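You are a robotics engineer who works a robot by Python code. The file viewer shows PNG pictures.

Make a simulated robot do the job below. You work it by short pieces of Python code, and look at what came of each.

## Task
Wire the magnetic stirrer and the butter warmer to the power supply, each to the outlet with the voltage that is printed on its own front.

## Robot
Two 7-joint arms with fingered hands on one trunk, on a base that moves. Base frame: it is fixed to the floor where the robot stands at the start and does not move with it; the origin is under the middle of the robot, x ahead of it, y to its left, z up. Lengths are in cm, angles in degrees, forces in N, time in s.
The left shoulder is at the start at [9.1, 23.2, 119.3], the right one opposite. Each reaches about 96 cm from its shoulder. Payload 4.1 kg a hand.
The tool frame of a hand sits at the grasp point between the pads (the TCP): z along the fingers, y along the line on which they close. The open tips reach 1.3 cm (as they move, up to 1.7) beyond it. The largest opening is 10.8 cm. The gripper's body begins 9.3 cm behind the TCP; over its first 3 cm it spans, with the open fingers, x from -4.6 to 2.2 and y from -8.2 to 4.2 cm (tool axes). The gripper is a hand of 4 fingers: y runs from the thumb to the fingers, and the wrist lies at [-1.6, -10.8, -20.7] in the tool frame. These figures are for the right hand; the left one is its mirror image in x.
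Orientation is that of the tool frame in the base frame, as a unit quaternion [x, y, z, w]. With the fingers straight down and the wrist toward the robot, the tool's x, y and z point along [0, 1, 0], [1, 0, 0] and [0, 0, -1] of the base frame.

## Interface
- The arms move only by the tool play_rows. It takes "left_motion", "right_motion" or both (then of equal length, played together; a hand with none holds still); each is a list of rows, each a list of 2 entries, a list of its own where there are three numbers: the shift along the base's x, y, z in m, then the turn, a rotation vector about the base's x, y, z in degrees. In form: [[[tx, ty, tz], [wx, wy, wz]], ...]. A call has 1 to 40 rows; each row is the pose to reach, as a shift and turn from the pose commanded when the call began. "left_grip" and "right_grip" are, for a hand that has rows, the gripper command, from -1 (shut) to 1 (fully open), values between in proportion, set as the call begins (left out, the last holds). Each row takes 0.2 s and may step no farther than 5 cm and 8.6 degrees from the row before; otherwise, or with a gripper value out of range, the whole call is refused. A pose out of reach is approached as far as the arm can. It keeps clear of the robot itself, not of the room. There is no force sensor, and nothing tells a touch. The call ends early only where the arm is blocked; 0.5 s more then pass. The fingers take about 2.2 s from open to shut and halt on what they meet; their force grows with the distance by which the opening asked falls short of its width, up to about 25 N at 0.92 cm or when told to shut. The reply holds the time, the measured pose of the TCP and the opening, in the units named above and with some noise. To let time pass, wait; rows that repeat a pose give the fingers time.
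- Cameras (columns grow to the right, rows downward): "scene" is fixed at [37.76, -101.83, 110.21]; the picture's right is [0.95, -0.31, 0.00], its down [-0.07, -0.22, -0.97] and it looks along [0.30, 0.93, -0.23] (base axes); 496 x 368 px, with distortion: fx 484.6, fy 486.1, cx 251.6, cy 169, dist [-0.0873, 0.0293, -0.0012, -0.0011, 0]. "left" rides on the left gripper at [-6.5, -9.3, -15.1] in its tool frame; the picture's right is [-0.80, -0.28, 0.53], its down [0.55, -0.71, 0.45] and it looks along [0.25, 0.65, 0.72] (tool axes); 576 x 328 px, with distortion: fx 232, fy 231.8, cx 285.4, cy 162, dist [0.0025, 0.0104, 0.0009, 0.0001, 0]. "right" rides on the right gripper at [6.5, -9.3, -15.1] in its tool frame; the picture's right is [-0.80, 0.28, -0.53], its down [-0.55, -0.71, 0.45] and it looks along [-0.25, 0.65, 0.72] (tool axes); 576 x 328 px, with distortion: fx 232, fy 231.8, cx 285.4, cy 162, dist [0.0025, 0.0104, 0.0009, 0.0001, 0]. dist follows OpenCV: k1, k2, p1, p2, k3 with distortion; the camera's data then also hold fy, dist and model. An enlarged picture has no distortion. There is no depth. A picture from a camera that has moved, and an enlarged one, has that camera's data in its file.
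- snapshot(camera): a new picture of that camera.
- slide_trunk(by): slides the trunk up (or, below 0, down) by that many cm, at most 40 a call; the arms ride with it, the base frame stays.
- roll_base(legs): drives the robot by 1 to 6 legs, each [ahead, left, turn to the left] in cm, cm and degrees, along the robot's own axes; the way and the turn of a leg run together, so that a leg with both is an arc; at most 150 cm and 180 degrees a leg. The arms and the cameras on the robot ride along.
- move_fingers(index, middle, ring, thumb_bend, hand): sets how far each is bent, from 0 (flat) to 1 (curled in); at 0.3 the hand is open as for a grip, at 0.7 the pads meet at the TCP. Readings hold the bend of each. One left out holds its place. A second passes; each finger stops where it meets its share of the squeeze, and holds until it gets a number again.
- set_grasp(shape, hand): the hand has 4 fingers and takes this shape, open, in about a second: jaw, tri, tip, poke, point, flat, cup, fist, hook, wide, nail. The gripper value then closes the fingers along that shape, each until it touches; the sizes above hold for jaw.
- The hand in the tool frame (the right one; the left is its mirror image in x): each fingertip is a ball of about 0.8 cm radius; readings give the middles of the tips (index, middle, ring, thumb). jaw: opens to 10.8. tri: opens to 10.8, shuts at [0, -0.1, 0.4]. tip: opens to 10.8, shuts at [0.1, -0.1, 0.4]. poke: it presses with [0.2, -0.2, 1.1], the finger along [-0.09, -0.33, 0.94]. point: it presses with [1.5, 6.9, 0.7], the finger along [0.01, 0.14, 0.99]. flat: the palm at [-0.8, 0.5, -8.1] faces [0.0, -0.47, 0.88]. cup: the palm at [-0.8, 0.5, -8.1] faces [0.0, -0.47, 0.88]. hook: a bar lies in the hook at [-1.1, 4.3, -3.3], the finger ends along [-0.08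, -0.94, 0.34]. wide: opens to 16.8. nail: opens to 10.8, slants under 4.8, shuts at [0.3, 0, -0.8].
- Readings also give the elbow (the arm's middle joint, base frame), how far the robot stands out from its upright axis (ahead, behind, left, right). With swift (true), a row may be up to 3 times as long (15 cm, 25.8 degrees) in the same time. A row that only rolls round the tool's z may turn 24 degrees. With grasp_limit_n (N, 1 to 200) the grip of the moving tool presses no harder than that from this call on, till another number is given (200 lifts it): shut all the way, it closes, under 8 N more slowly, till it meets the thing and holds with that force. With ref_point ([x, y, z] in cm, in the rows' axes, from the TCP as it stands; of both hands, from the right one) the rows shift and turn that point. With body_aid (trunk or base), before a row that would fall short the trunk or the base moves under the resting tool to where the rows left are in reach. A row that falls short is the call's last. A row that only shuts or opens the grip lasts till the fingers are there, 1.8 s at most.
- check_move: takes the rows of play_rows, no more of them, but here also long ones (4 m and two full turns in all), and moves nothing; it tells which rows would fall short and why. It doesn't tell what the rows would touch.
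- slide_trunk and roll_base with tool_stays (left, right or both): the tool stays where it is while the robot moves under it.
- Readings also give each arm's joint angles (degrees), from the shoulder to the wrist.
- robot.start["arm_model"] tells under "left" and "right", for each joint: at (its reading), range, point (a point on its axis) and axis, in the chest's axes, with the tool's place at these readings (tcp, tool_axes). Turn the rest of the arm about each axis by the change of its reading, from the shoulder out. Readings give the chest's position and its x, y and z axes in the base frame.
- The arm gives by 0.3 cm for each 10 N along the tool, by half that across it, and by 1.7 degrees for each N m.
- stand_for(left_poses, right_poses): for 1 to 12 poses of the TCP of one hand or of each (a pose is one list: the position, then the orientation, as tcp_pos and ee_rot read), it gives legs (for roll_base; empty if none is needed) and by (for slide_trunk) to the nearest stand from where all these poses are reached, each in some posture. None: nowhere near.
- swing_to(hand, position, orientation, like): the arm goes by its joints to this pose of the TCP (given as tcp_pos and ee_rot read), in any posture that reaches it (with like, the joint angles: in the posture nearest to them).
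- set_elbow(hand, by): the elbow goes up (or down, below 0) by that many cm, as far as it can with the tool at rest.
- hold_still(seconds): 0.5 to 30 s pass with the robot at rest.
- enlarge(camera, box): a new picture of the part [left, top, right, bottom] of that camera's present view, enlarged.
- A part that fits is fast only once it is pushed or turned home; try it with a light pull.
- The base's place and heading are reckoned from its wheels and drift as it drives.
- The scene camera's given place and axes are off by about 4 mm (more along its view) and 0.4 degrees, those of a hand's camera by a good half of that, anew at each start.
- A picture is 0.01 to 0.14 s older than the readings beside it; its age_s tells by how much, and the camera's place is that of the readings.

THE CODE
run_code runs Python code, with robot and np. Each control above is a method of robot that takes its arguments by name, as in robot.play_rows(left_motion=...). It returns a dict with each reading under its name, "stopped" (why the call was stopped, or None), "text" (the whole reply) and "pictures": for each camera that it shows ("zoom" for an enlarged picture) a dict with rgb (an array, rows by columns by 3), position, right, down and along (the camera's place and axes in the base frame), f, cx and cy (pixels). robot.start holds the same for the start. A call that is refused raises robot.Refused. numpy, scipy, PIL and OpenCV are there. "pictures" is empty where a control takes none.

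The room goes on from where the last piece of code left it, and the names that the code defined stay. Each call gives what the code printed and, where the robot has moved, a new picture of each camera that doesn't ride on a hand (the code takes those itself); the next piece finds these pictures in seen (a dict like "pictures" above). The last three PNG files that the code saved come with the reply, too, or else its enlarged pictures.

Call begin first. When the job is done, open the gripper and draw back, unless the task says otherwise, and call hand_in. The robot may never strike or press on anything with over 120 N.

Request:
begin()

```text
The code runs in /workdir/runs/start0.
time_s: 0.0
left_tcp_pos: [67.29, -3.47, 104.68]
left_ee_rot: [0.707, 0.707, 0.0, 0.0]
left_width: 10.75
left_shape: jaw
left_bend: [0.3, 0.3, 0.3, 0.3]
left_fingertips: [[-0.88, 6.07, 0.43], [1.03, 6.17, 0.39], [2.81, 6.21, 0.05], [0.71, -6.1, 0.21]]
left_joint angles: [100.0, 35.5, -78.6, 83.2, -110.4, 76.4, -107.8]
left_elbow: [45.86, 29.98, 129.15]
right_tcp_pos: [39.71, -51.56, 105.45]
right_ee_rot: [0.707, 0.707, 0.0, -0.001]
right_width: 10.79
right_shape: jaw
right_bend: [0.3, 0.3, 0.3, 0.3]
right_fingertips: [[0.85, 6.13, 0.36], [-1.02, 6.18, 0.36], [-2.79, 6.24, 0.05], [-0.69, -6.1, 0.21]]
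right_joint angles: [-28.9, 75.1, 50.6, 138.3, 80.1, -81.3, 30.3]
right_elbow: [-1.11, -61.09, 110.72]
trunk travel left (down, up): [-67.5, 26.5]
robot x, y, heading: [-0.16, 0.05, 0.2]
stands out: [75.5, 28.9, 36.5, 68.5]
chest position: [0.33, -0.18, 116.88]
chest axes: [[1.0, 0.0, -0.0031], [0.0, 1.0, 0.002], [0.0031, -0.002, 1.0]]
at 0 s; pictures: scene
```

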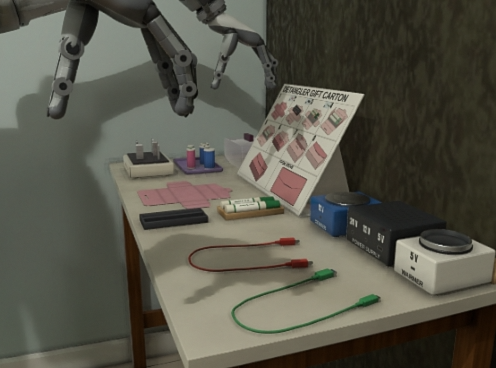

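```python
from PIL import Image
import json
print(robot.start.keys())
print(robot.start["arm_model"])
def save(p,name,scale=1):
    im=Image.fromarray(p['rgb'])
    if scale!=1: im=im.resize((int(im.width*scale),int(im.height*scale)),Image.LANCZOS)
    im.save(name)
z=robot.enlarge(camera="scene",box=[296,170,496,320]); save(z['pictures']['zoom'],'z1.png')
print({k:v for k,v in z['pictures']['zoom'].items() if k!='rgb'}, z['pictures']['zoom']['rgb'].shape)
for c in ['left','right']:
    s=robot.snapshot(camera=c); save(s['pictures'][c],c+'.png',2)
    print({k:v for k,v in s['pictures'][c].items() if k!='rgb'})
print(s.keys())
```

```text
dict_keys(['stopped', 'text', 'time_s', 'left_tcp_pos', 'left_ee_rot', 'left_width', 'left_shape', 'left_bend', 'left_fingertips', 'left_joint angles', 'left_elbow', 'right_tcp_pos', 'right_ee_rot', 'right_width', 'right_shape', 'right_bend', 'right_fingertips', 'right_joint angles', 'right_elbow', 'trunk travel left (down, up)', 'robot x, y, heading', 'stands out', 'chest position', 'chest axes', 'pictures', 'arm_model'])
{'left': {'at': [100.03, 35.54, -78.61, 83.17, -110.35, 76.37, -107.77], 'range': [[-66.0, 170.0], [-23.0, 147.0], [-147.0, 147.0], [2.0, 144.0], [-164.0, 164.0], [-115.0, 115.0], [-172.0, 172.0]], 'point': [[6.63, 16.8, 0.02], [8.77, 23.41, 2.45], [19.49, 26.31, 5.36], [45.37, 30.04, 12.04], [52.2, 21.41, 12.8], [55.76, -1.37, 8.94], [59.09, -1.38, 4.56]], 'axis': [[0.0009, -0.9559, -0.2936], [-0.1771, -0.2891, 0.9408], [-0.9339, -0.2524, -0.2534], [0.235, 0.1011, -0.9667], [-0.3786, 0.9255, 0.0047], [0.7576, 0.307, 0.576], [-0.6059, 0.0027, 0.7955]], 'slides': [False, False, False, False, False, False, False], 'tcp': [66.69, -3.06, -11.7], 'tool_axes': [[0.0001, 1.0, -0.0034], [1.0, -0.0001, 0.0052], [0.0052, -0.0034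, -1.0]]}, 'right': {'at': [-28.91, 75.15, 50.61, 138.35, 80.13, -81.33, 30.33], 'range': [[-66.0, 170.0], [-23.0, 147.0], [-147.0, 147.0], [2.0, 144.0], [-164.0, 164.0], [-115.0, 115.0], [-172.0, 172.0]], 'point': [[6.63, -16.33, 0.08], [5.58, -23.61, 0.35], [2.64, -34.49, -1.85], [-1.47, -60.87, -5.8], [8.18, -58.31, -1.13], [28.09, -52.69, 9.76], [31.42, -52.7, 5.38]], 'axis': [[-0.0009, -0.9547, 0.2974], [-0.8768, 0.1438, 0.4588], [-0.2559, -0.9474, -0.192], [-0.4193, -0.0702, 0.9051], [0.7701, 0.5004, 0.3956], [0.4017, -0.8622, 0.3087], [0.6059, -0.0025, -0.7955]], 'slides': [False, False, False, False, False, False, False], 'tcp': [39.02, -51.14, -10.89], 'tool_axes': [[0.0, 1.0, -0.0031], [1.0, 0.0, 0.0051], [0.0051, -0.0031, -1.0]]}}
{'position': array([  37.76, -101.83,  110.21]), 'right': array([ 0.9518, -0.3068,  0.    ]), 'down': array([-0.0695, -0.2157, -0.974 ]), 'along': array([ 0.2988,  0.927 , -0.2266]), 'f': 1156.4, 'cx': -106.1, 'cy': -2.3, 'age_s': 0.044} (369, 496, 3)
{'position': array([ 58.13,  -9.96, 119.77]), 'right': array([-0.284 , -0.7959, -0.5346]), 'down': array([-0.7052,  0.5512, -0.446 ]), 'along': array([ 0.6496,  0.2503, -0.7178]), 'f': 232.0, 'cx': 285.4, 'cy': 162.0, 'fy': 231.8, 'dist': array([0.0025, 0.0104, 0.0009, 0.0001, 0.    ]), 'model': 'radial', 'age_s': 0.02}
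{'position': array([ 30.38, -45.05, 120.72]), 'right': array([ 0.285 , -0.7986,  0.5302]), 'down': array([-0.7063, -0.5489, -0.4471]), 'along': array([ 0.6481, -0.247 , -0.7204]), 'f': 232.0, 'cx': 285.4, 'cy': 162.0, 'fy': 231.8, 'dist': array([0.0025, 0.0104, 0.0009, 0.0001, 0.    ]), 'model': 'radial', 'age_s': 0.024}
dict_keys(['stopped', 'text', 'taken', 'pictures'])
at 0 s; pictures: z1.png, left.png, right.png
```

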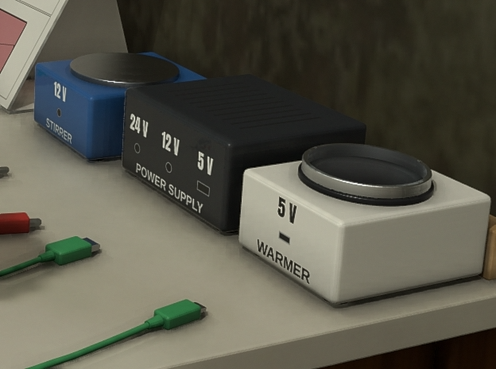

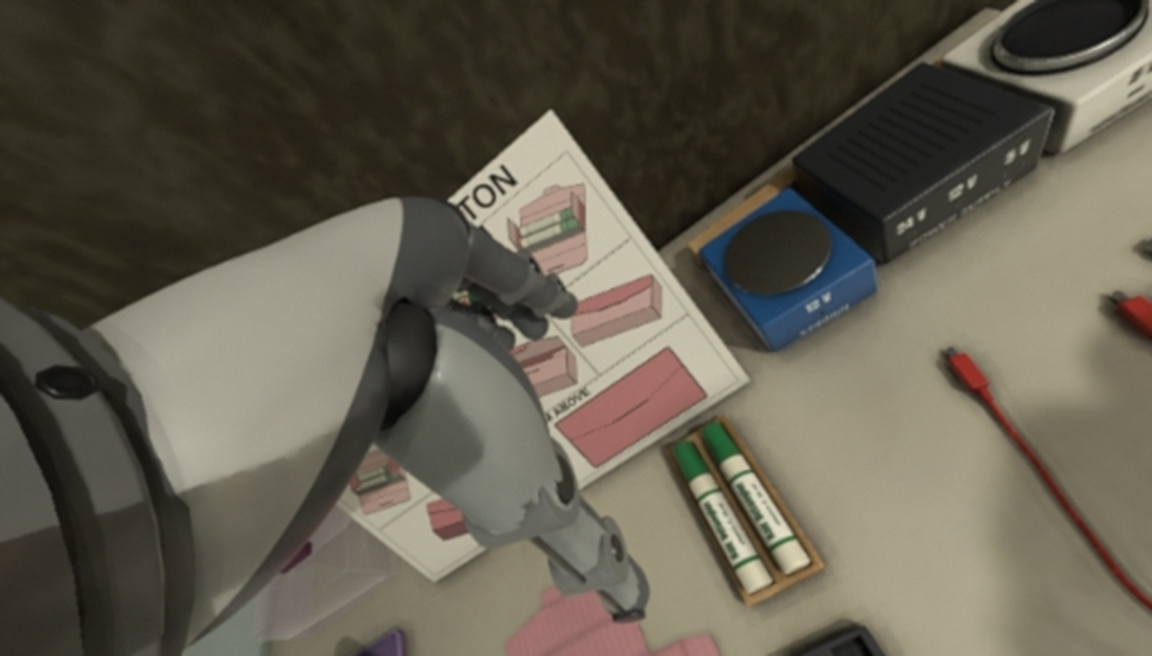

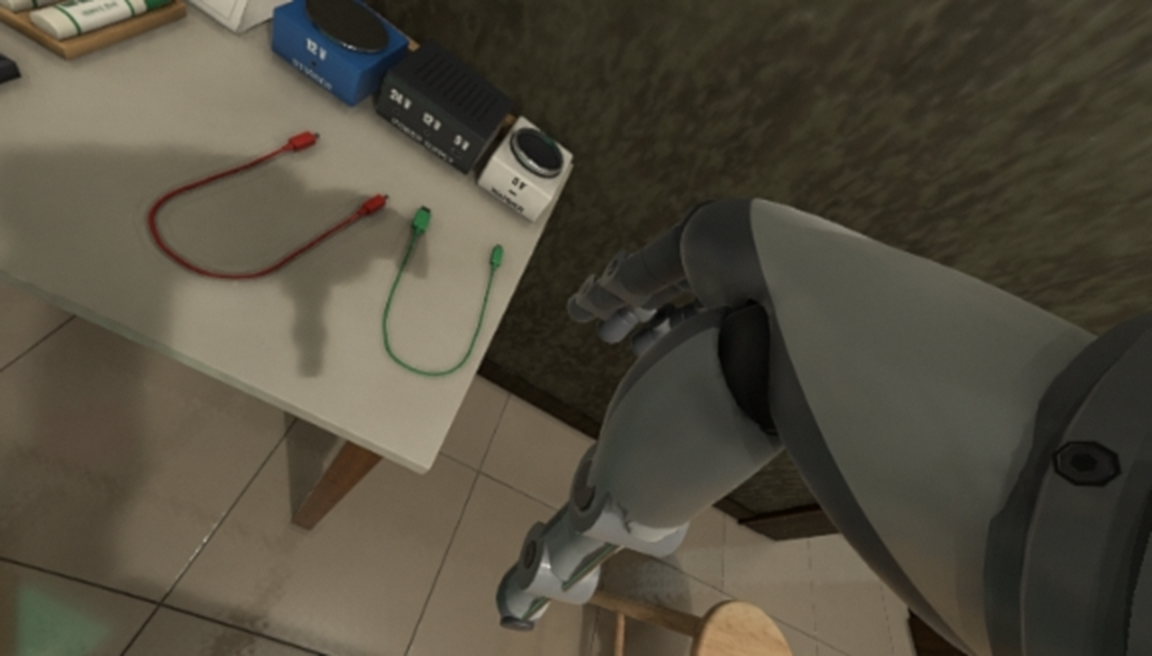

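```python
import cv2
from scipy.spatial.transform import Rotation as Rot
np.set_printoptions(precision=3,suppress=True,linewidth=160)
def ray(p,u,v):
    f=p['f']; fy=p.get('fy',f)
    if 'dist' in p and p['dist'] is not None:
        K=np.array([[f,0,p['cx']],[0,fy,p['cy']],[0,0,1.]])
        x,y=cv2.undistortPoints(np.array([[[u,v]]],float),K,np.array(p['dist'],float))[0,0]
    else:
        x,y=(u-p['cx'])/f,(v-p['cy'])/fy
    d=np.array(p['right'])*x+np.array(p['down'])*y+np.array(p['along'])
    return np.array(p['position'],float),d/np.linalg.norm(d)
def proj(p,P):
    P=np.atleast_2d(np.array(P,float))-np.array(p['position'])
    c=np.stack([P@np.array(p['right']),P@np.array(p['down']),P@np.array(p['along'])],1)
    f=p['f']; fy=p.get('fy',f)
    K=np.array([[f,0,p['cx']],[0,fy,p['cy']],[0,0,1.]])
    d=np.array(p['dist'],float) if 'dist' in p else np.zeros(5)
    uv,_=cv2.projectPoints(c,np.zeros(3),np.zeros(3),K,d)
    return uv.reshape(-1,2)
def tri(obs):
    A=np.zeros((3,3));b=np.zeros(3);rs=[]
    for p,u,v in obs:
        o,d=ray(p,u,v);M=np.eye(3)-np.outer(d,d);A+=M;b+=M@o;rs.append((o,M))
    P=np.linalg.solve(A,b)
    return P,[round(float(np.linalg.norm(M@(P-o))),3) for o,M in rs]
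def onplane(p,u,v,z,ax=2):
    o,d=ray(p,u,v);return o+d*(z-o[ax])/d[ax]
PICS={}
def zoom(cam,box,name,scale=2):
    z=robot.enlarge(camera=cam,box=[int(round(b)) for b in box])['pictures']['zoom']; PICS[name]=z; save(z,name+'.png',scale); return z
def snap(cam,name,scale=2):
    z=robot.snapshot(camera=cam)['pictures'][cam]; PICS[name]=z; save(z,name+'.png',scale); return z
zoom('scene',[340,195,423,257],'s_ps')
zoom('scene',[270,225,390,315],'s_plugs')
zoom('right',[130,10,290,150],'r_0')
for k in PICS: print(k,PICS[k]['rgb'].shape,PICS[k]['f'])
```

```text
s_ps (369, 496, 3) 2817.3
s_plugs (369, 496, 3) 1939.9
r_0 (326, 576, 3) 541.3
at 0 s; pictures: s_ps.png, s_plugs.png, r_0.png
```

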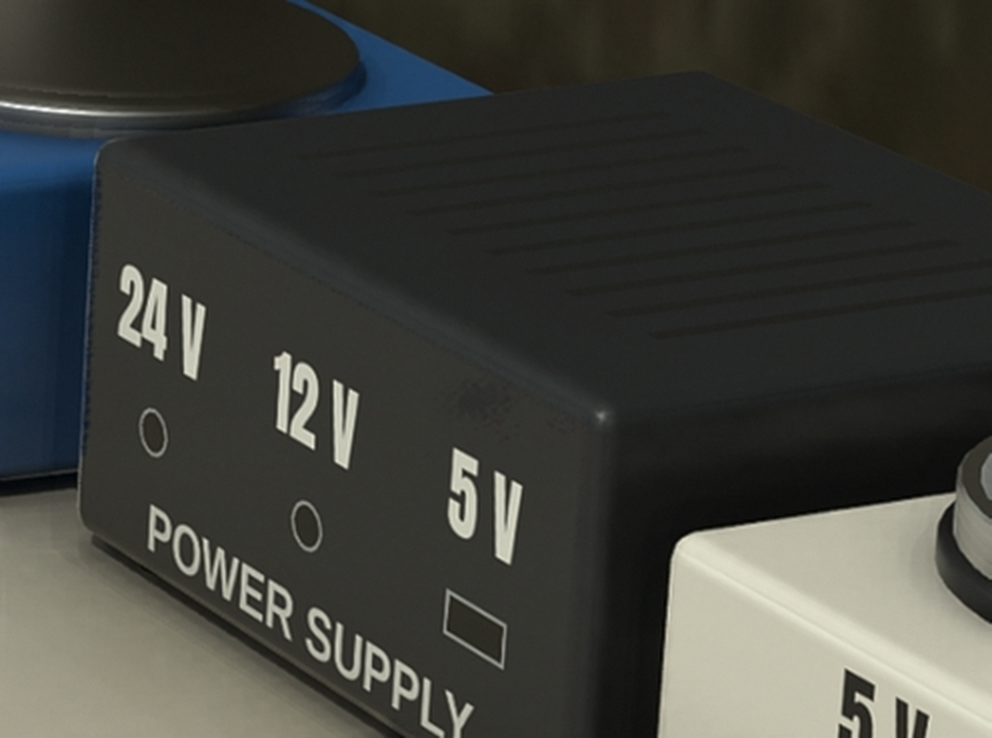

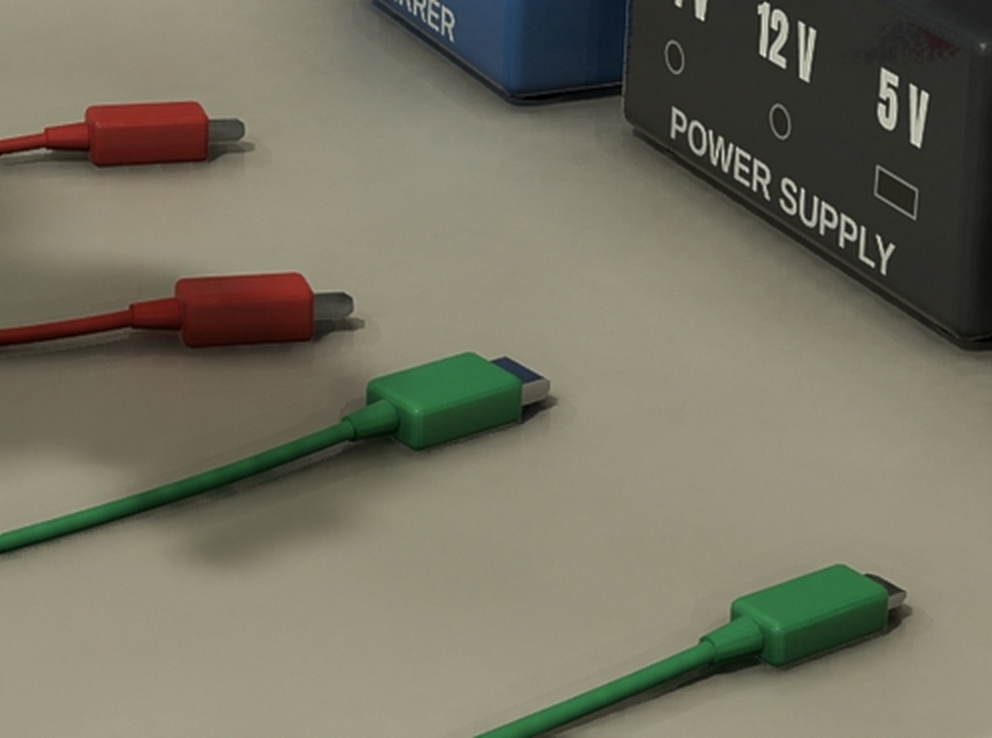

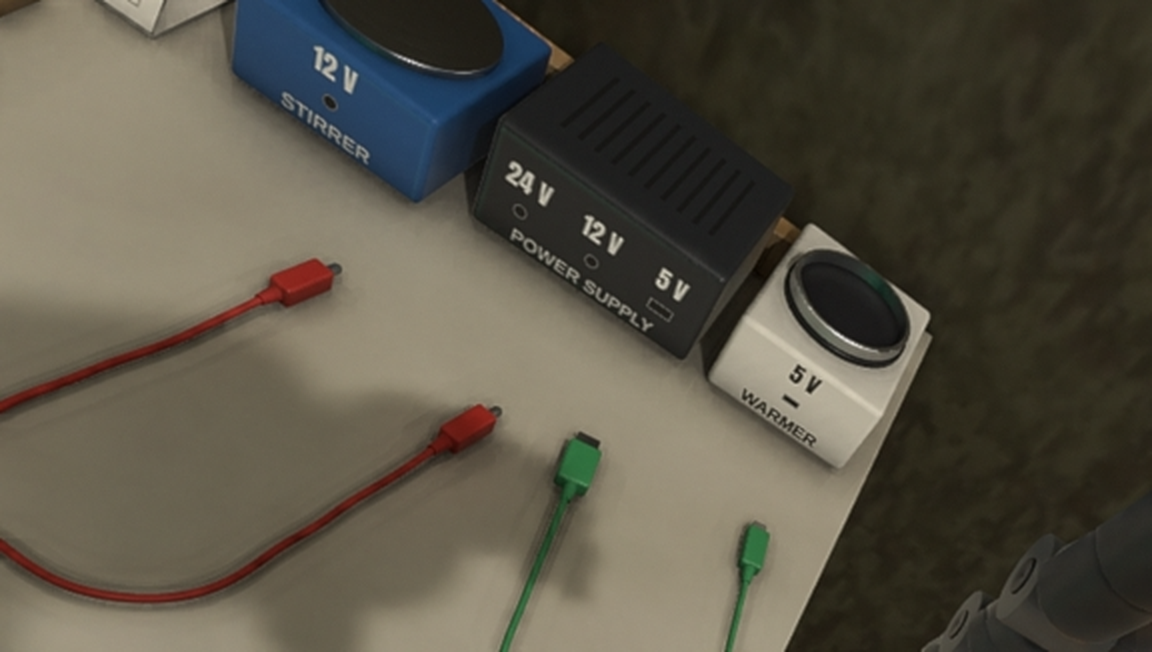

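```python
def D(name,u,v,s=2): return (PICS[name],(u+.5)/s-.5,(v+.5)/s-.5)
pts={
 'ps24':[D('s_ps',153,433),D('r_0',519,211)],
 'ps12':[D('s_ps',306,526),D('r_0',591,261)],
 'ps5':[D('s_ps',475,629),D('r_0',659,309)],
 'red1tip':[D('s_plugs',245,128),D('r_0',341,267)],
 'red2tip':[D('s_plugs',354,303),D('r_0',501,410)],
 'red1back':[D('s_plugs',46,138),D('r_0',259,298)],
 'red2back':[D('s_plugs',131,317),D('r_0',432,450)],
 'gAback':[D('s_plugs',346,429),D('r_0',565,503)],
 'gCback':[D('s_plugs',705,650),D('r_0',746,586)],
}
for k,o in pts.items(): print(k,*tri(o))
zoom('scene',[295,185,378,247],'s_st')
zoom('scene',[380,235,463,297],'s_wa')
zoom('left',[400,20,576,220],'l_0')
```

```text
ps24 [ 81.709 -26.887  78.427] [0.06, 0.06]
ps12 [ 81.86  -31.276  78.485] [0.046, 0.046]
ps5 [ 82.063 -35.591  78.478] [0.052, 0.052]
red1tip [ 72.645 -22.966  76.296] [0.099, 0.099]
red2tip [ 70.779 -32.978  76.371] [0.112, 0.112]
red1back [ 68.012 -22.01   76.255] [0.096, 0.096]
red2back [ 66.119 -32.091  76.334] [0.095, 0.095]
gAback [ 68.14  -38.227  76.295] [0.145, 0.145]
gCback [ 70.415 -48.046  76.329] [0.136, 0.136]
at 0 s; pictures: s_st.png, s_wa.png, l_0.png
```

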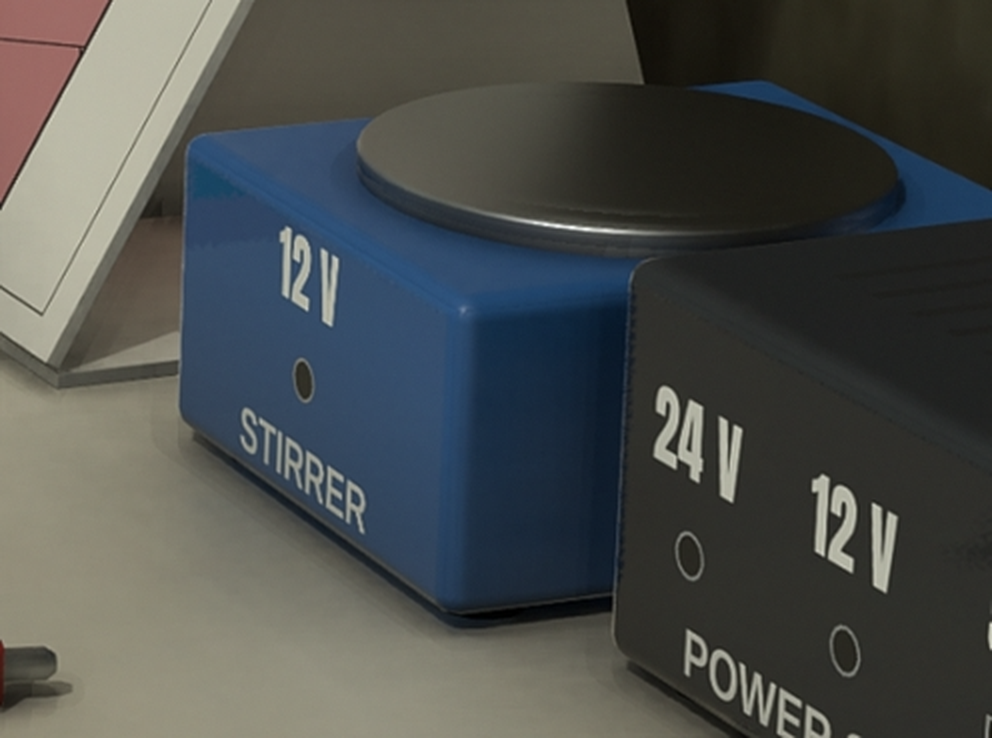

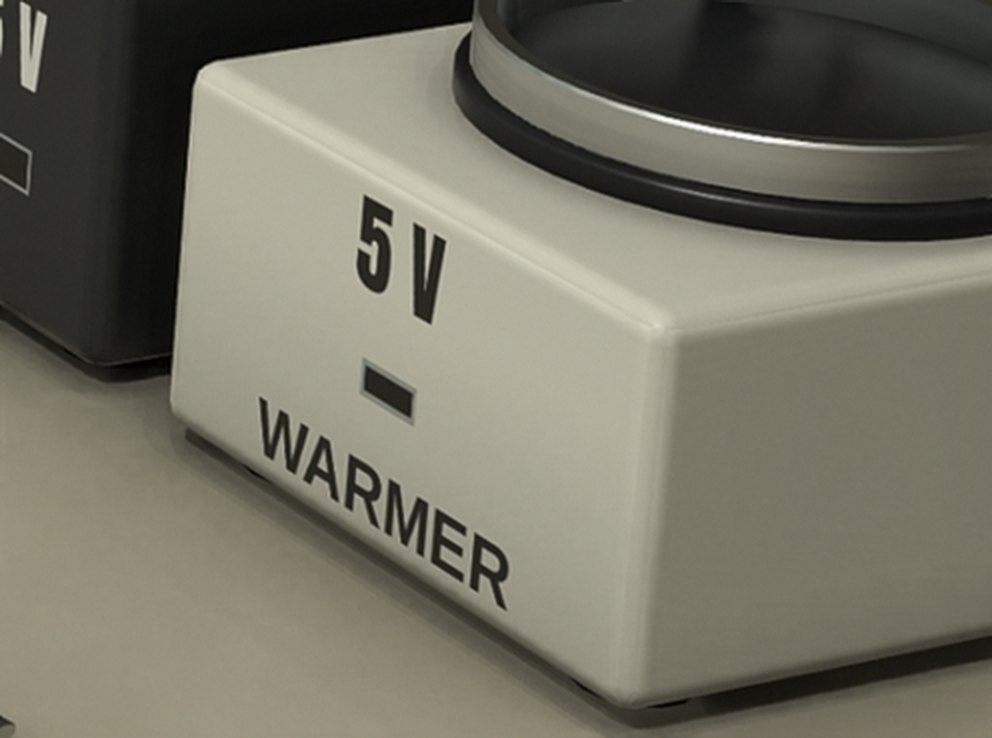

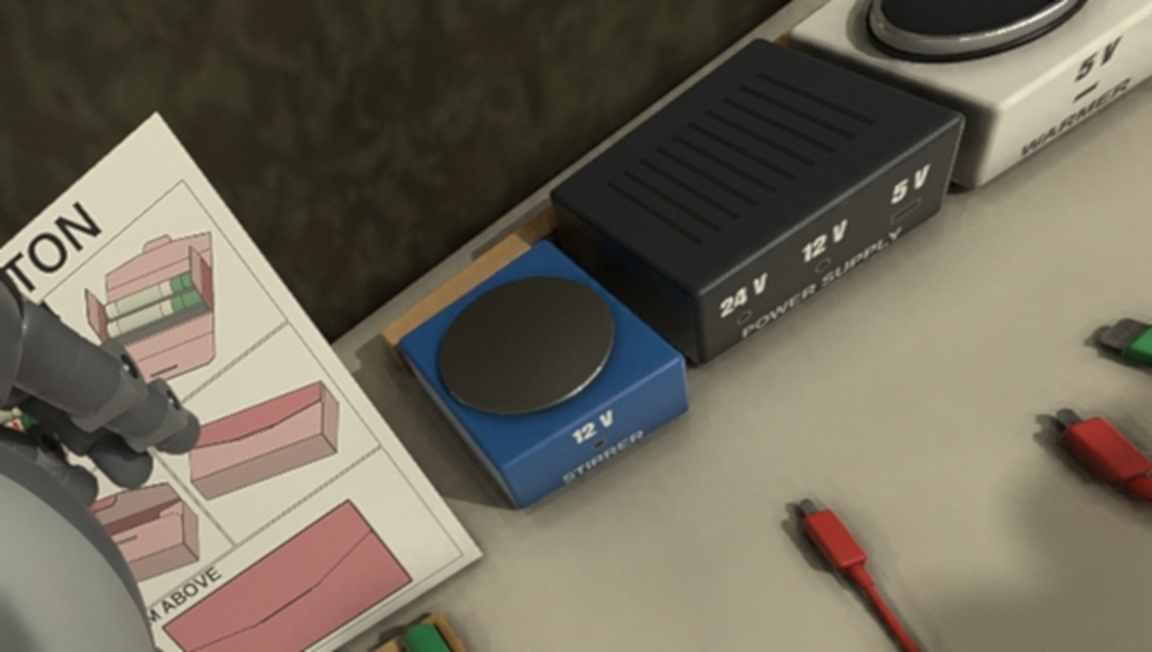

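```python
pts={
 'ps24':[D('s_ps',153,433),D('r_0',519,211),D('l_0',744,316)],
 'ps12':[D('s_ps',306,526),D('r_0',591,261),D('l_0',823,265)],
 'ps5':[D('s_ps',475,629),D('r_0',659,309),D('l_0',906,211)],
 'st':[D('s_st',304,380),D('r_0',331,102),D('l_0',599,443)],
 'wa':[D('s_wa',388,391),D('r_0',791,401),D('l_0',1086,94)],
}
for k,o in pts.items(): print(k,*tri(o))
p=PICS['s_plugs']
for nm,uv in dict(r1=[(90,168),(207,161)],r2=[(187,347),(312,340)],gA=[(418,450),(521,419)],gC=[(782,667),(888,628)]).items():
    print(nm,[onplane(*D('s_plugs',*q),75.65) for q in uv])
s=seen['scene'] if 'seen' in globals() and 'scene' in seen else robot.start['pictures']['scene']
for uv in [(186,362),(110,166),(495,302)]: print('table',onplane(s,*uv,75.6))
for sh in ['tri','nail','tip']:
    r=robot.set_grasp(shape=sh,hand='right'); print(sh,r['right_bend'],r['right_fingertips'],r['right_width'])
def rows0(n): return [[[0,0,0],[0,0,0]]]*n
r=robot.play_rows(right_motion=rows0(8),right_grip=-0.7); print(r['text'])
zoom('scene',[20,0,240,150],'hand_tip')
snap('right','r_tip')
```

```text
ps24 [ 81.338 -27.324  78.766] [0.155, 0.305, 0.211]
ps12 [ 81.517 -31.622  78.773] [0.148, 0.255, 0.171]
ps5 [ 81.703 -35.906  78.763] [0.161, 0.255, 0.171]
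st [ 79.353 -17.765  78.77 ] [0.149, 0.3, 0.2]
wa [ 82.088 -44.6    78.759] [0.142, 0.162, 0.137]
r1 [array([ 69.001, -22.518,  75.65 ]), array([ 71.772, -22.958,  75.65 ])]
r2 [array([ 67.376, -32.314,  75.65 ]), array([ 70.007, -32.799,  75.65 ])]
gA [array([ 69.874, -38.127,  75.65 ]), array([ 72.447, -37.51 ,  75.65 ])]
gC [array([ 72.249, -47.768,  75.65 ]), array([ 74.787, -47.135,  75.65 ])]
table [ 45.583 -52.561  75.6  ]
table [40.792 57.932 75.6  ]
table [ 91.033 -52.996  75.6  ]
tri [0.3, 0.3, 0.94, 0.31] [[0.96, 6.11, 0.43], [-1.02, 6.18, 0.36], [-2.81, -0.76, -5.75], [-0.69, -6.1, 0.21]] 10.54
nail [0.31, 0.9, 0.95, 0.31] [[0.1, 6.07, 0.32], [-0.95, -0.39, -4.56], [-2.68, -0.79, -5.92], [-0.69, -6.1, 0.21]] 10.02
tip [0.31, 0.93, 0.95, 0.31] [[-0.03, 6.1, 0.29], [-0.93, -0.35, -5.01], [-2.68, -0.79, -5.92], [-0.69, -6.1, 0.21]] 10.02
time_s: 7.3
left_tcp_pos: [67.26, -3.49, 104.67]
left_ee_rot: [0.707, 0.707, 0.0, -0.001]
left_width: 10.75
left_shape: jaw
left_bend: [0.3, 0.3, 0.3, 0.3]
left_fingertips: [[-0.88, 6.07, 0.43], [1.03, 6.17, 0.39], [2.81, 6.21, 0.05], [0.71, -6.1, 0.21]]
left_joint angles: [100.1, 35.5, -78.6, 83.1, -110.3, 76.4, -107.8]
left_elbow: [45.94, 29.73, 128.82]
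right_tcp_pos: [39.48, -51.49, 105.58]
right_ee_rot: [0.707, 0.707, 0.0, -0.001]
right_width: 1.26
right_shape: tip
right_bend: [0.63, 0.93, 0.95, 0.66]
right_fingertips: [[0.14, 1.54, 0.44], [-0.9, -0.36, -5.16], [-2.67, -0.75, -6.0], [0.03, -1.74, 0.43]]
right_joint angles: [-28.9, 75.2, 50.9, 138.5, 80.4, -81.6, 30.5]
right_elbow: [-1.11, -61.09, 110.72]
right joints allow a turn about the tool's z of: [30.0, -150.0]
trunk travel left (down, up): [-67.5, 26.5]
robot x, y, heading: [-0.16, 0.05, 0.2]
stands out: [75.5, 28.9, 36.5, 68.5]
chest position: [0.32, -0.18, 116.88]
chest axes: [[1.0, 0.0, -0.0031], [0.0, 1.0, 0.002], [0.0031, -0.002, 1.0]]
at 7 s; pictures: scene, hand_tip.png, r_tip.png
```

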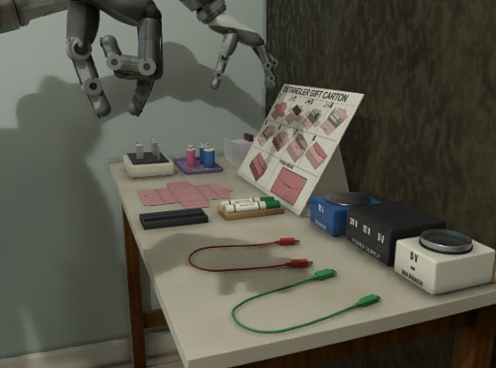

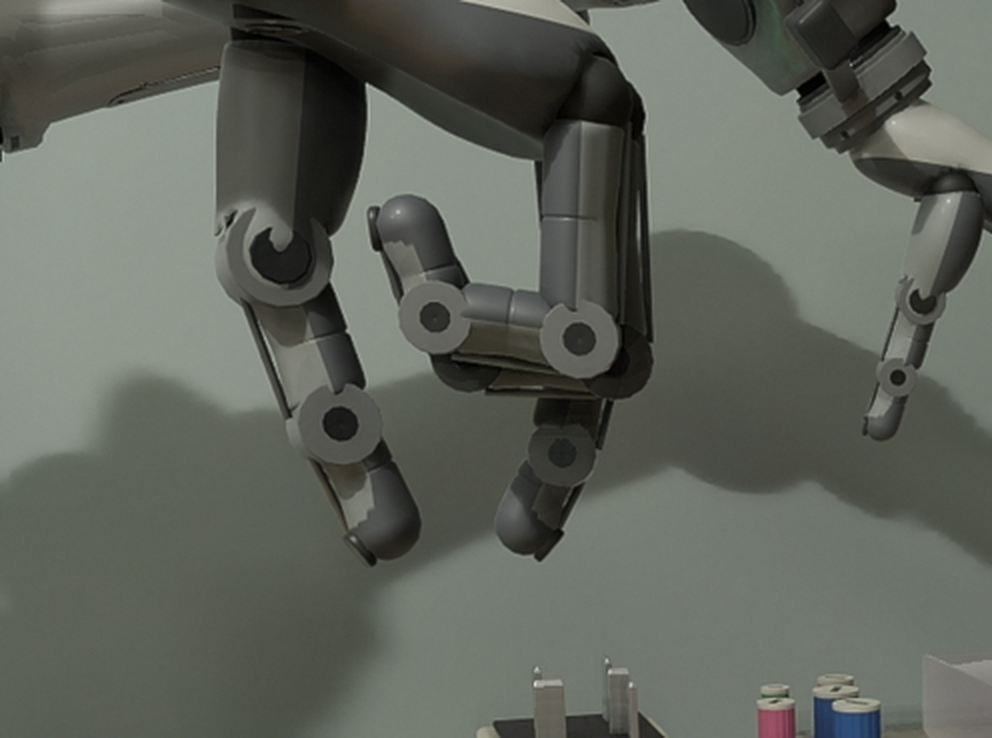

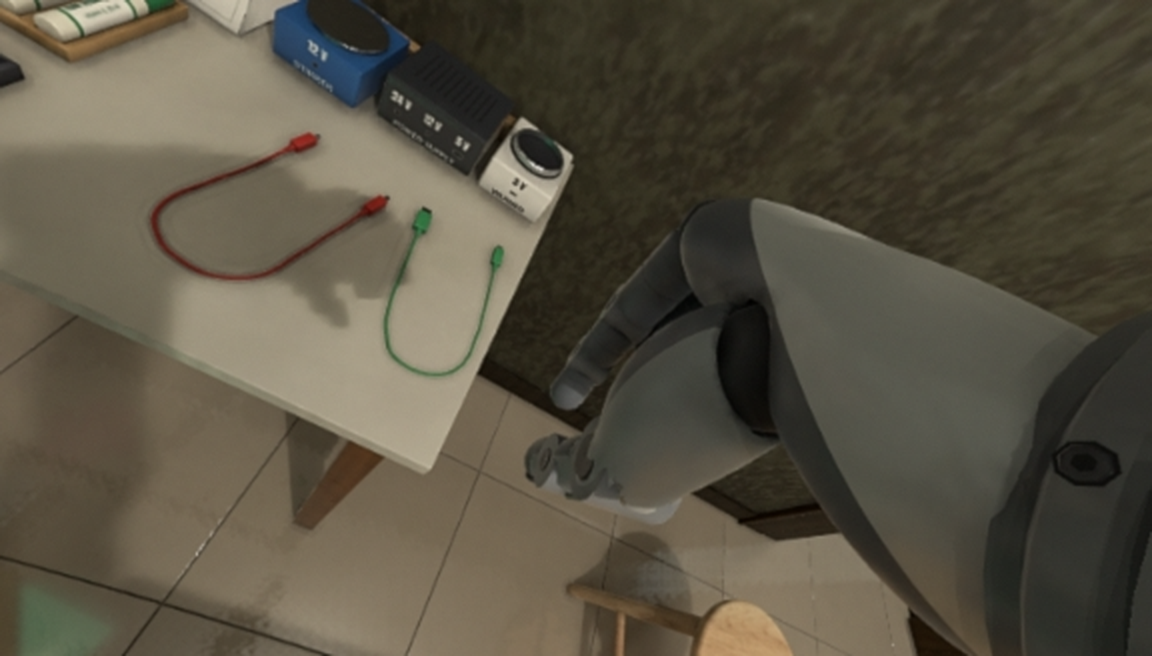

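```python
def Rt(yaw,a,roll=0):
    a=np.radians(a)
    M=np.array([[-np.cos(a),0,-np.sin(a)],[0,1,0],[np.sin(a),0,-np.cos(a)]]).T
    return Rot.from_euler('z',yaw,degrees=True)*Rot.from_euler('x',roll,degrees=True)*Rot.from_matrix(M)
s=seen['scene']; l0=snap('left','l_full')
print('board top',tri([(s,362,92),D('l_0',156,113)]),'bottom',tri([(s,299,217),D('l_0',482,555)]))
poses=[[70.4,-22.7,76.7,-11],[68.6,-32.5,76.7,-11],[71,-37.5,76.7,14],[73.3,-47.2,76.7,14],[78,-17.8,78.8,0],[80,-31.6,78.8,2.4],[80.3,-35.9,78.8,2.4],[80.6,-44.6,78.8,0]]
P=[p[:3]+list(Rt(p[3],38).as_quat()) for p in poses]
print(robot.stand_for(right_poses=P))
```

```text
board top (array([ 92.823,  -8.896, 102.706]), [0.07, 0.07]) bottom (array([78.418, -9.511, 76.165]), [0.039, 0.039])
{'stopped': None, 'text': 'legs: [[15.0, -7.5, 0.0]]\nby: 0.0', 'legs': [[15.0, -7.5, 0.0]], 'by': 0.0, 'pictures': {}}
at 7 s; pictures: scene, l_full.png
```

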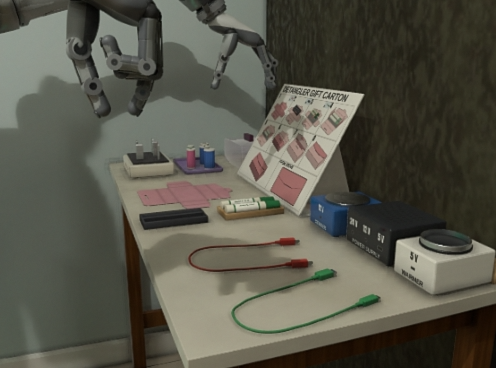

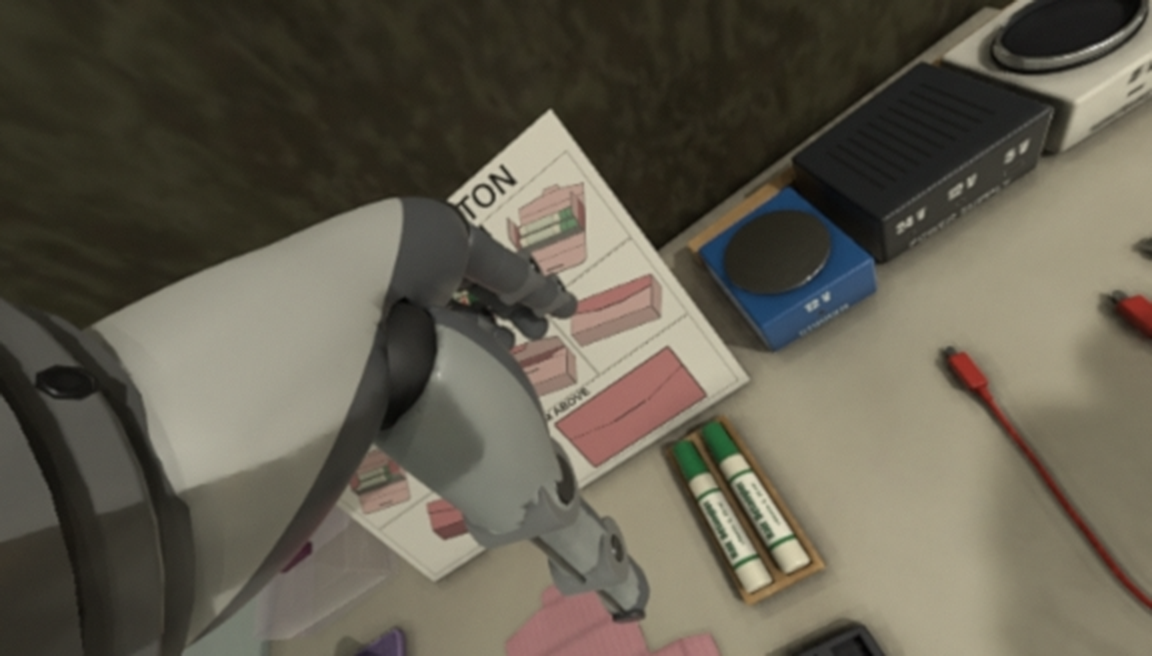

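```python
LAST={}
def upd(r):
    LAST.update({k:v for k,v in r.items() if k!='pictures'}); return r
def pose(h):
    return np.array(LAST[h+'_tcp_pos'],float),Rot.from_quat(LAST[h+'_ee_rot'])
def brief(r,h='right'):
    print('t',r['time_s'],'stopped',r['stopped'],h,r[h+'_tcp_pos'],r[h+'_ee_rot'],'w',r[h+'_width'],'j',r[h+'_joint angles'],'elb',r[h+'_elbow'])
def mkrows(d,w,step=3.0,astep=6.0,n=None,hold=1):
    d=np.array(d,float);w=np.array(w,float)
    if n is None: n=int(max(1,np.ceil(np.linalg.norm(d)/step),np.ceil(np.linalg.norm(w)/astep)))
    rows=[[list(d*(i+1)/n/100),list(w*(i+1)/n)] for i in range(n)]
    return rows+[rows[-1]]*hold
def rel(h,d=(0,0,0),w=(0,0,0),step=3.0,astep=6.0,n=None,hold=1,grip=None,**kw):
    a={h+'_motion':mkrows(d,w,step,astep,n,hold)}
    if grip is not None: a[h+'_grip']=grip
    r=upd(robot.play_rows(**a,**kw))
    if r['stopped']: print('STOPPED',r['stopped'])
    return r
def goto(h,p,R=None,**kw):
    p0,R0=pose(h)
    w=np.zeros(3) if R is None else (R*R0.inv()).as_rotvec(degrees=True)
    return rel(h,np.array(p,float)-p0,w,**kw)
upd(r)
r=rel('left',(-10,8,3)); brief(r,'left')
r=upd(robot.roll_base(legs=[[12,-10,0]])); print(r['text'])
```

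```text
t 9.7 stopped None left [57.0, 4.56, 107.79] [0.707, 0.707, 0.0, -0.001] w 10.75 j [101.7, 51.6, -76.4, 109.1, -106.9, 82.1, -98.4] elb [41.51, 39.12, 132.13]
time_s: 11.7
left_tcp_pos: [69.39, -5.22, 107.65]
left_ee_rot: [0.708, 0.706, 0.0, -0.001]
left_width: 10.75
left_shape: jaw
left_bend: [0.3, 0.3, 0.3, 0.3]
left_fingertips: [[-0.88, 6.07, 0.43], [1.03, 6.17, 0.39], [2.81, 6.21, 0.05], [0.71, -6.1, 0.21]]
left_joint angles: [101.6, 51.6, -76.4, 109.1, -106.9, 82.0, -98.5]
left_elbow: [53.79, 29.2, 132.13]
right_tcp_pos: [51.67, -61.53, 105.66]
right_ee_rot: [0.707, 0.707, 0.0, -0.001]
right_width: 1.26
right_shape: tip
right_bend: [0.63, 0.93, 0.95, 0.66]
right_fingertips: [[0.14, 1.54, 0.44], [-0.9, -0.36, -5.16], [-2.67, -0.75, -6.0], [0.03, -1.74, 0.43]]
right_joint angles: [-28.9, 75.2, 50.9, 138.4, 80.4, -81.6, 30.5]
right_elbow: [10.94, -71.1, 111.32]
trunk travel left (down, up): [-67.5, 26.5]
robot x, y, heading: [12.03, -9.83, 0.0]
stands out: [65.3, 28.9, 45.6, 68.5]
chest position: [12.58, -10.02, 116.77]
chest axes: [[1.0, -0.0008, -0.0024], [0.0008, 1.0, 0.0012], [0.0024, -0.0012, 1.0]]
at 12 s; pictures: scene
```

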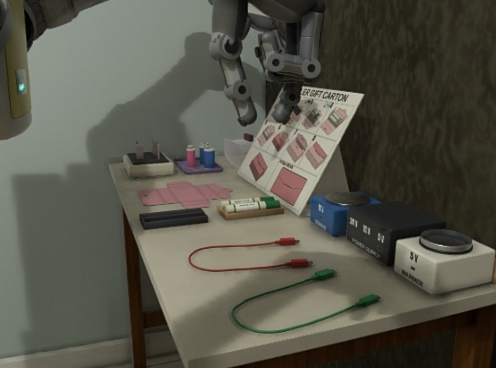

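```python
p0,R0=pose('right')
R1=Rt(0,38)
w=(R1*R0.inv()).as_rotvec(degrees=True); d=np.array([68,-36,95])-p0
print(d,w)
c=robot.check_move(right_motion=mkrows(d,w)); print(c['text'])
for q in poses:
    rows=mkrows(d,w,hold=0)
    w2=(Rt(q[3],38)*R0.inv()).as_rotvec(degrees=True); d2=np.array(q[:3])-p0
    rows=rows+[[list((d+(d2-d)*t)/100),list(w+(w2-w)*t)] for t in np.linspace(.1,1,10)]
    print(q,robot.check_move(right_motion=rows)['text'])
```

```text
[ 16.33  25.53 -10.66] [-29.749 -29.871  86.398]
every row is in reach
right fingertips at the last pose, as now bent (base frame): [[68.3, -34.4, 94.5], [65.7, -36.3, 99.5], [66.5, -36.7, 101.3], [68.3, -37.6, 94.6]]
[70.4, -22.7, 76.7, -11] every row is in reach
right fingertips at the last pose, as now bent (base frame): [[71.0, -21.2, 76.2], [68.0, -22.5, 81.2], [68.8, -23.1, 83.0], [70.4, -24.3, 76.3]]
[68.6, -32.5, 76.7, -11] every row is in reach
right fingertips at the last pose, as now bent (base frame): [[69.2, -31.0, 76.2], [66.2, -32.3, 81.2], [67.0, -32.9, 83.0], [68.6, -34.1, 76.3]]
[71, -37.5, 76.7, 14] every row is in reach
right fingertips at the last pose, as now bent (base frame): [[70.9, -35.9, 76.2], [68.8, -38.4, 81.2], [69.8, -38.6, 83.0], [71.7, -39.0, 76.3]]
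[73.3, -47.2, 76.7, 14] every row is in reach
right fingertips at the last pose, as now bent (base frame): [[73.2, -45.6, 76.2], [71.1, -48.1, 81.2], [72.1, -48.3, 83.0], [74.0, -48.7, 76.3]]
[78, -17.8, 78.8, 0] every row is in reach
right fingertips at the last pose, as now bent (base frame): [[78.3, -16.2, 78.3], [75.7, -18.1, 83.3], [76.5, -18.5, 85.1], [78.3, -19.4, 78.4]]
[80, -31.6, 78.8, 2.4] every row is in reach
right fingertips at the last pose, as now bent (base frame): [[80.3, -30.0, 78.3], [77.7, -32.0, 83.3], [78.6, -32.4, 85.1], [80.4, -33.2, 78.4]]
[80.3, -35.9, 78.8, 2.4] every row is in reach
right fingertips at the last pose, as now bent (base frame): [[80.6, -34.3, 78.3], [78.0, -36.3, 83.3], [78.9, -36.7, 85.1], [80.7, -37.5, 78.4]]
[80.6, -44.6, 78.8, 0] every row is in reach
right fingertips at the last pose, as now bent (base frame): [[80.9, -43.0, 78.3], [78.3, -44.9, 83.3], [79.1, -45.3, 85.1], [80.9, -46.2, 78.4]]
at 12 s; pictures: scene
```

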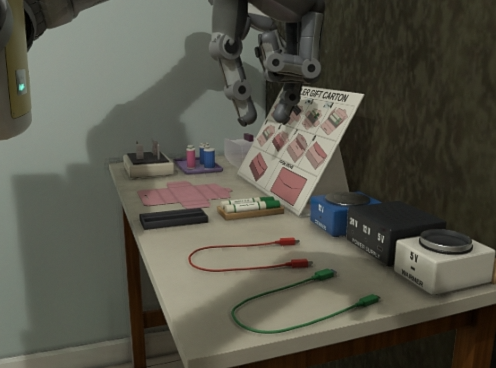

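```python
r=goto('right',[66,-36,92],R1); brief(r)
snap('right','r1'); snap('left','l1')
```

```text
t 15.9 stopped None right [66.12, -35.76, 92.0] [-0.001, 0.946, 0.002, 0.324] w 1.26 j [27.5, 83.7, -43.3, 138.7, 59.6, -32.1, -33.3] elb [30.24, -70.87, 113.32]
at 16 s; pictures: scene, r1.png, l1.png
```

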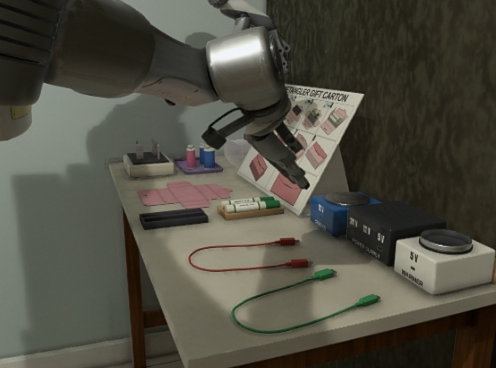

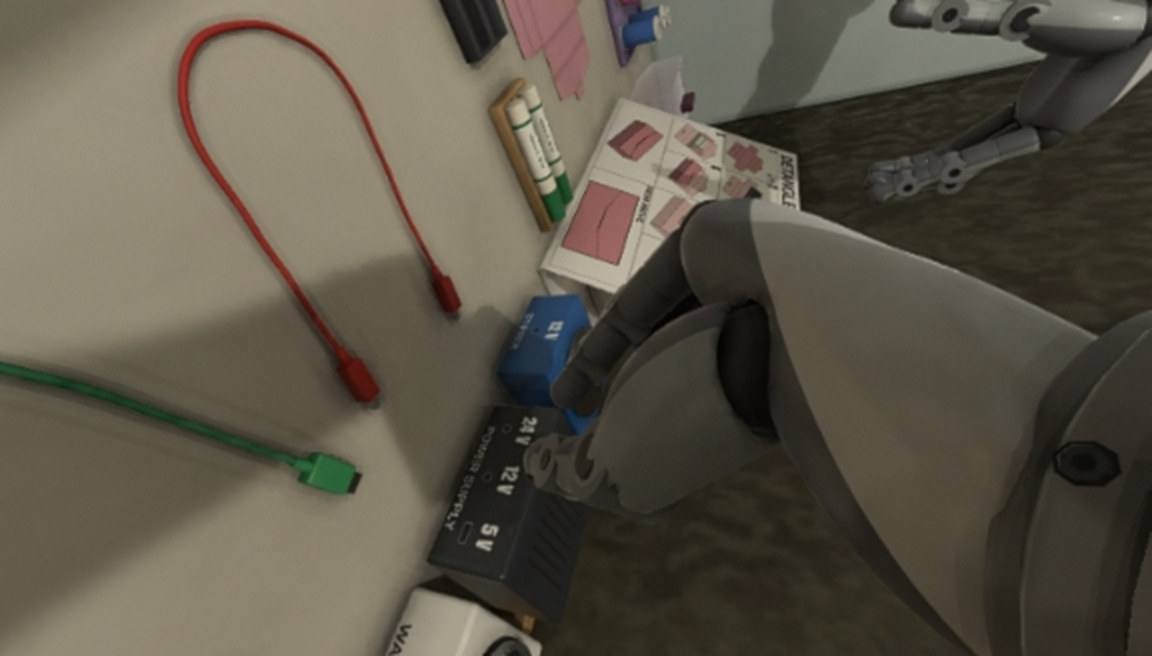

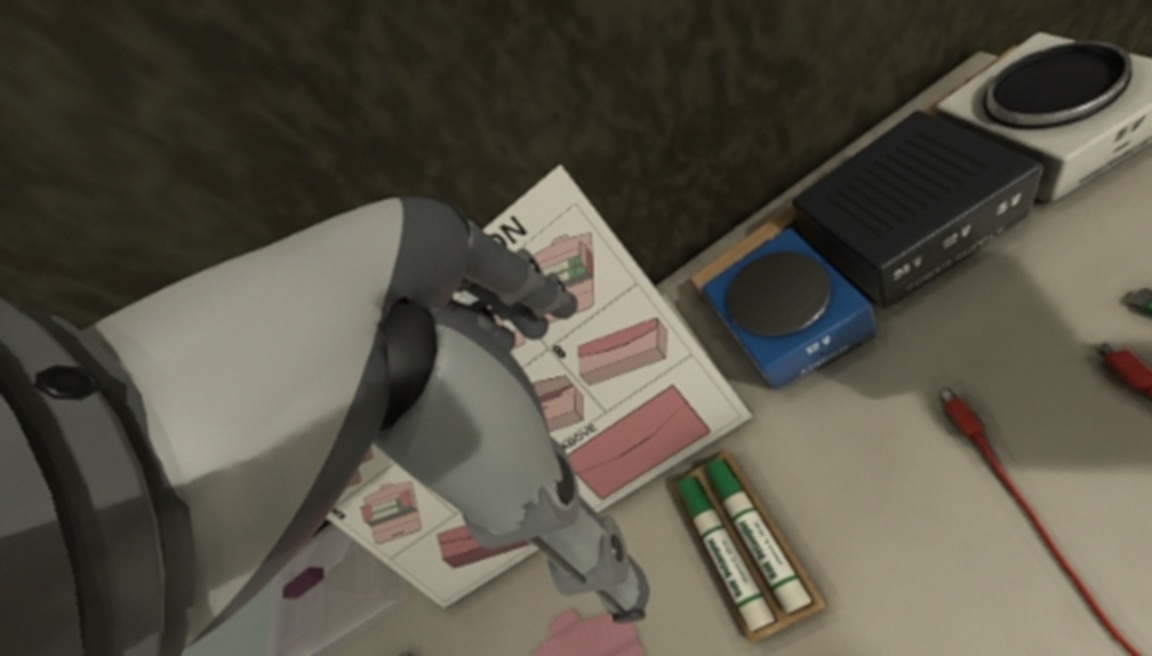

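```python
CL=np.array([-6.5,-9.3,-15.1])
def left_obs(cam,target,vdir=(-0.21,0.40,0.89),roll=0):
    v=np.array(vdir,float);v/=np.linalg.norm(v)
    d=np.array(target,float)-np.array(cam,float);d/=np.linalg.norm(d)
    Rn=Rot.from_quat([.7071,.7071,0,0]); vb=Rn.apply(v)
    az0=np.arctan2(vb[1],vb[0]);el0=np.arcsin(vb[2]);az=np.arctan2(d[1],d[0]);el=np.arcsin(d[2])
    R=Rot.from_rotvec(d*np.radians(roll))*Rot.from_euler('z',az)*Rot.from_euler('y',-(el-el0))*Rot.from_euler('z',-az0)*Rn
    return np.array(cam,float)-R.apply(CL),R
pL,RL=left_obs([58,-2,103],[76,-28,77]); print(pL,RL.as_quat(),'wrist',pL+RL.apply([1.6,-10.8,-20.7]))
p0,R0=pose('left')
print(robot.check_move(left_motion=mkrows(pL-p0,(RL*R0.inv()).as_rotvec(degrees=True)))['text'])
```

```text
[72.453 -5.171 91.261] [0.837 0.507 0.013 0.205] wrist [ 59.389   7.369 106.085]
every row is in reach
left fingertips at the last pose, as now bent (base frame): [[77.2, -8.6, 93.3], [78.2, -7.0, 92.9], [79.0, -5.3, 93.0], [67.6, -2.2, 88.8]]
at 16 s; pictures: scene
```

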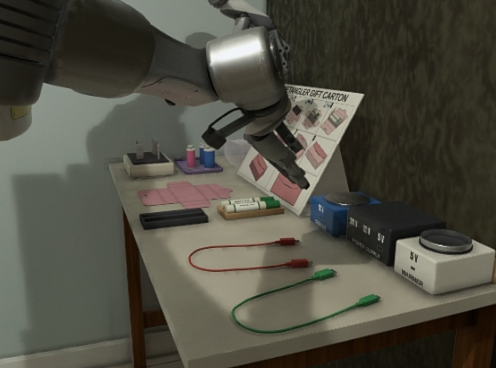

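```python
upd(robot.set_grasp(shape='fist',hand='left'))
r=goto('left',pL,RL); brief(r,'left')
r=goto('right',[69,-27,84],R1); brief(r)
r=upd(robot.hold_still(seconds=1)); brief(r)
def tips(h='right'):
    p,R=pose(h); return p+R.apply(np.array(LAST[h+'_fingertips']))
def zoomat(cam,P,name,k=6,scale=2):
    base=robot.snapshot(camera=cam)['pictures'][cam]
    u,v=proj(base,P)[0]; H,W=base['rgb'].shape[:2]; w,h=W/k,H/k
    l=min(max(u-w/2,0),W-w); t=min(max(v-h/2,0),H-h)
    return zoom(cam,[l,t,l+w,t+h],name,scale)
T=tips(); print(T)
snap('left','l2')
zoomat('scene',[70,-27,80],'s2',5); zoomat('left',[70,-27,80],'l2z',3.5)
```

```text
t 19.6 stopped None left [72.46, -5.32, 91.21] [0.839, 0.505, 0.013, 0.203] w 0.0 j [76.0, 59.4, -79.4, 117.7, -147.9, 40.2, -99.6] elb [51.08, 38.11, 118.11]
t 21.7 stopped None right [68.96, -27.24, 84.04] [-0.001, 0.945, 0.0, 0.328] w 1.26 j [28.9, 61.5, -49.9, 131.5, 41.0, -43.1, -28.1] elb [35.95, -64.99, 100.21]
t 22.7 stopped None right [68.97, -27.25, 84.04] [-0.002, 0.945, 0.0, 0.328] w 1.26 j [28.9, 61.5, -49.9, 131.5, 41.0, -43.1, -28.1] elb [35.95, -64.99, 100.21]
[[ 69.239 -25.65   83.593]
 [ 66.481 -27.613  88.648]
 [ 67.351 -27.998  90.405]
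 [ 69.219 -28.99   83.686]]
at 23 s; pictures: scene, l2.png, s2.png, l2z.png
```

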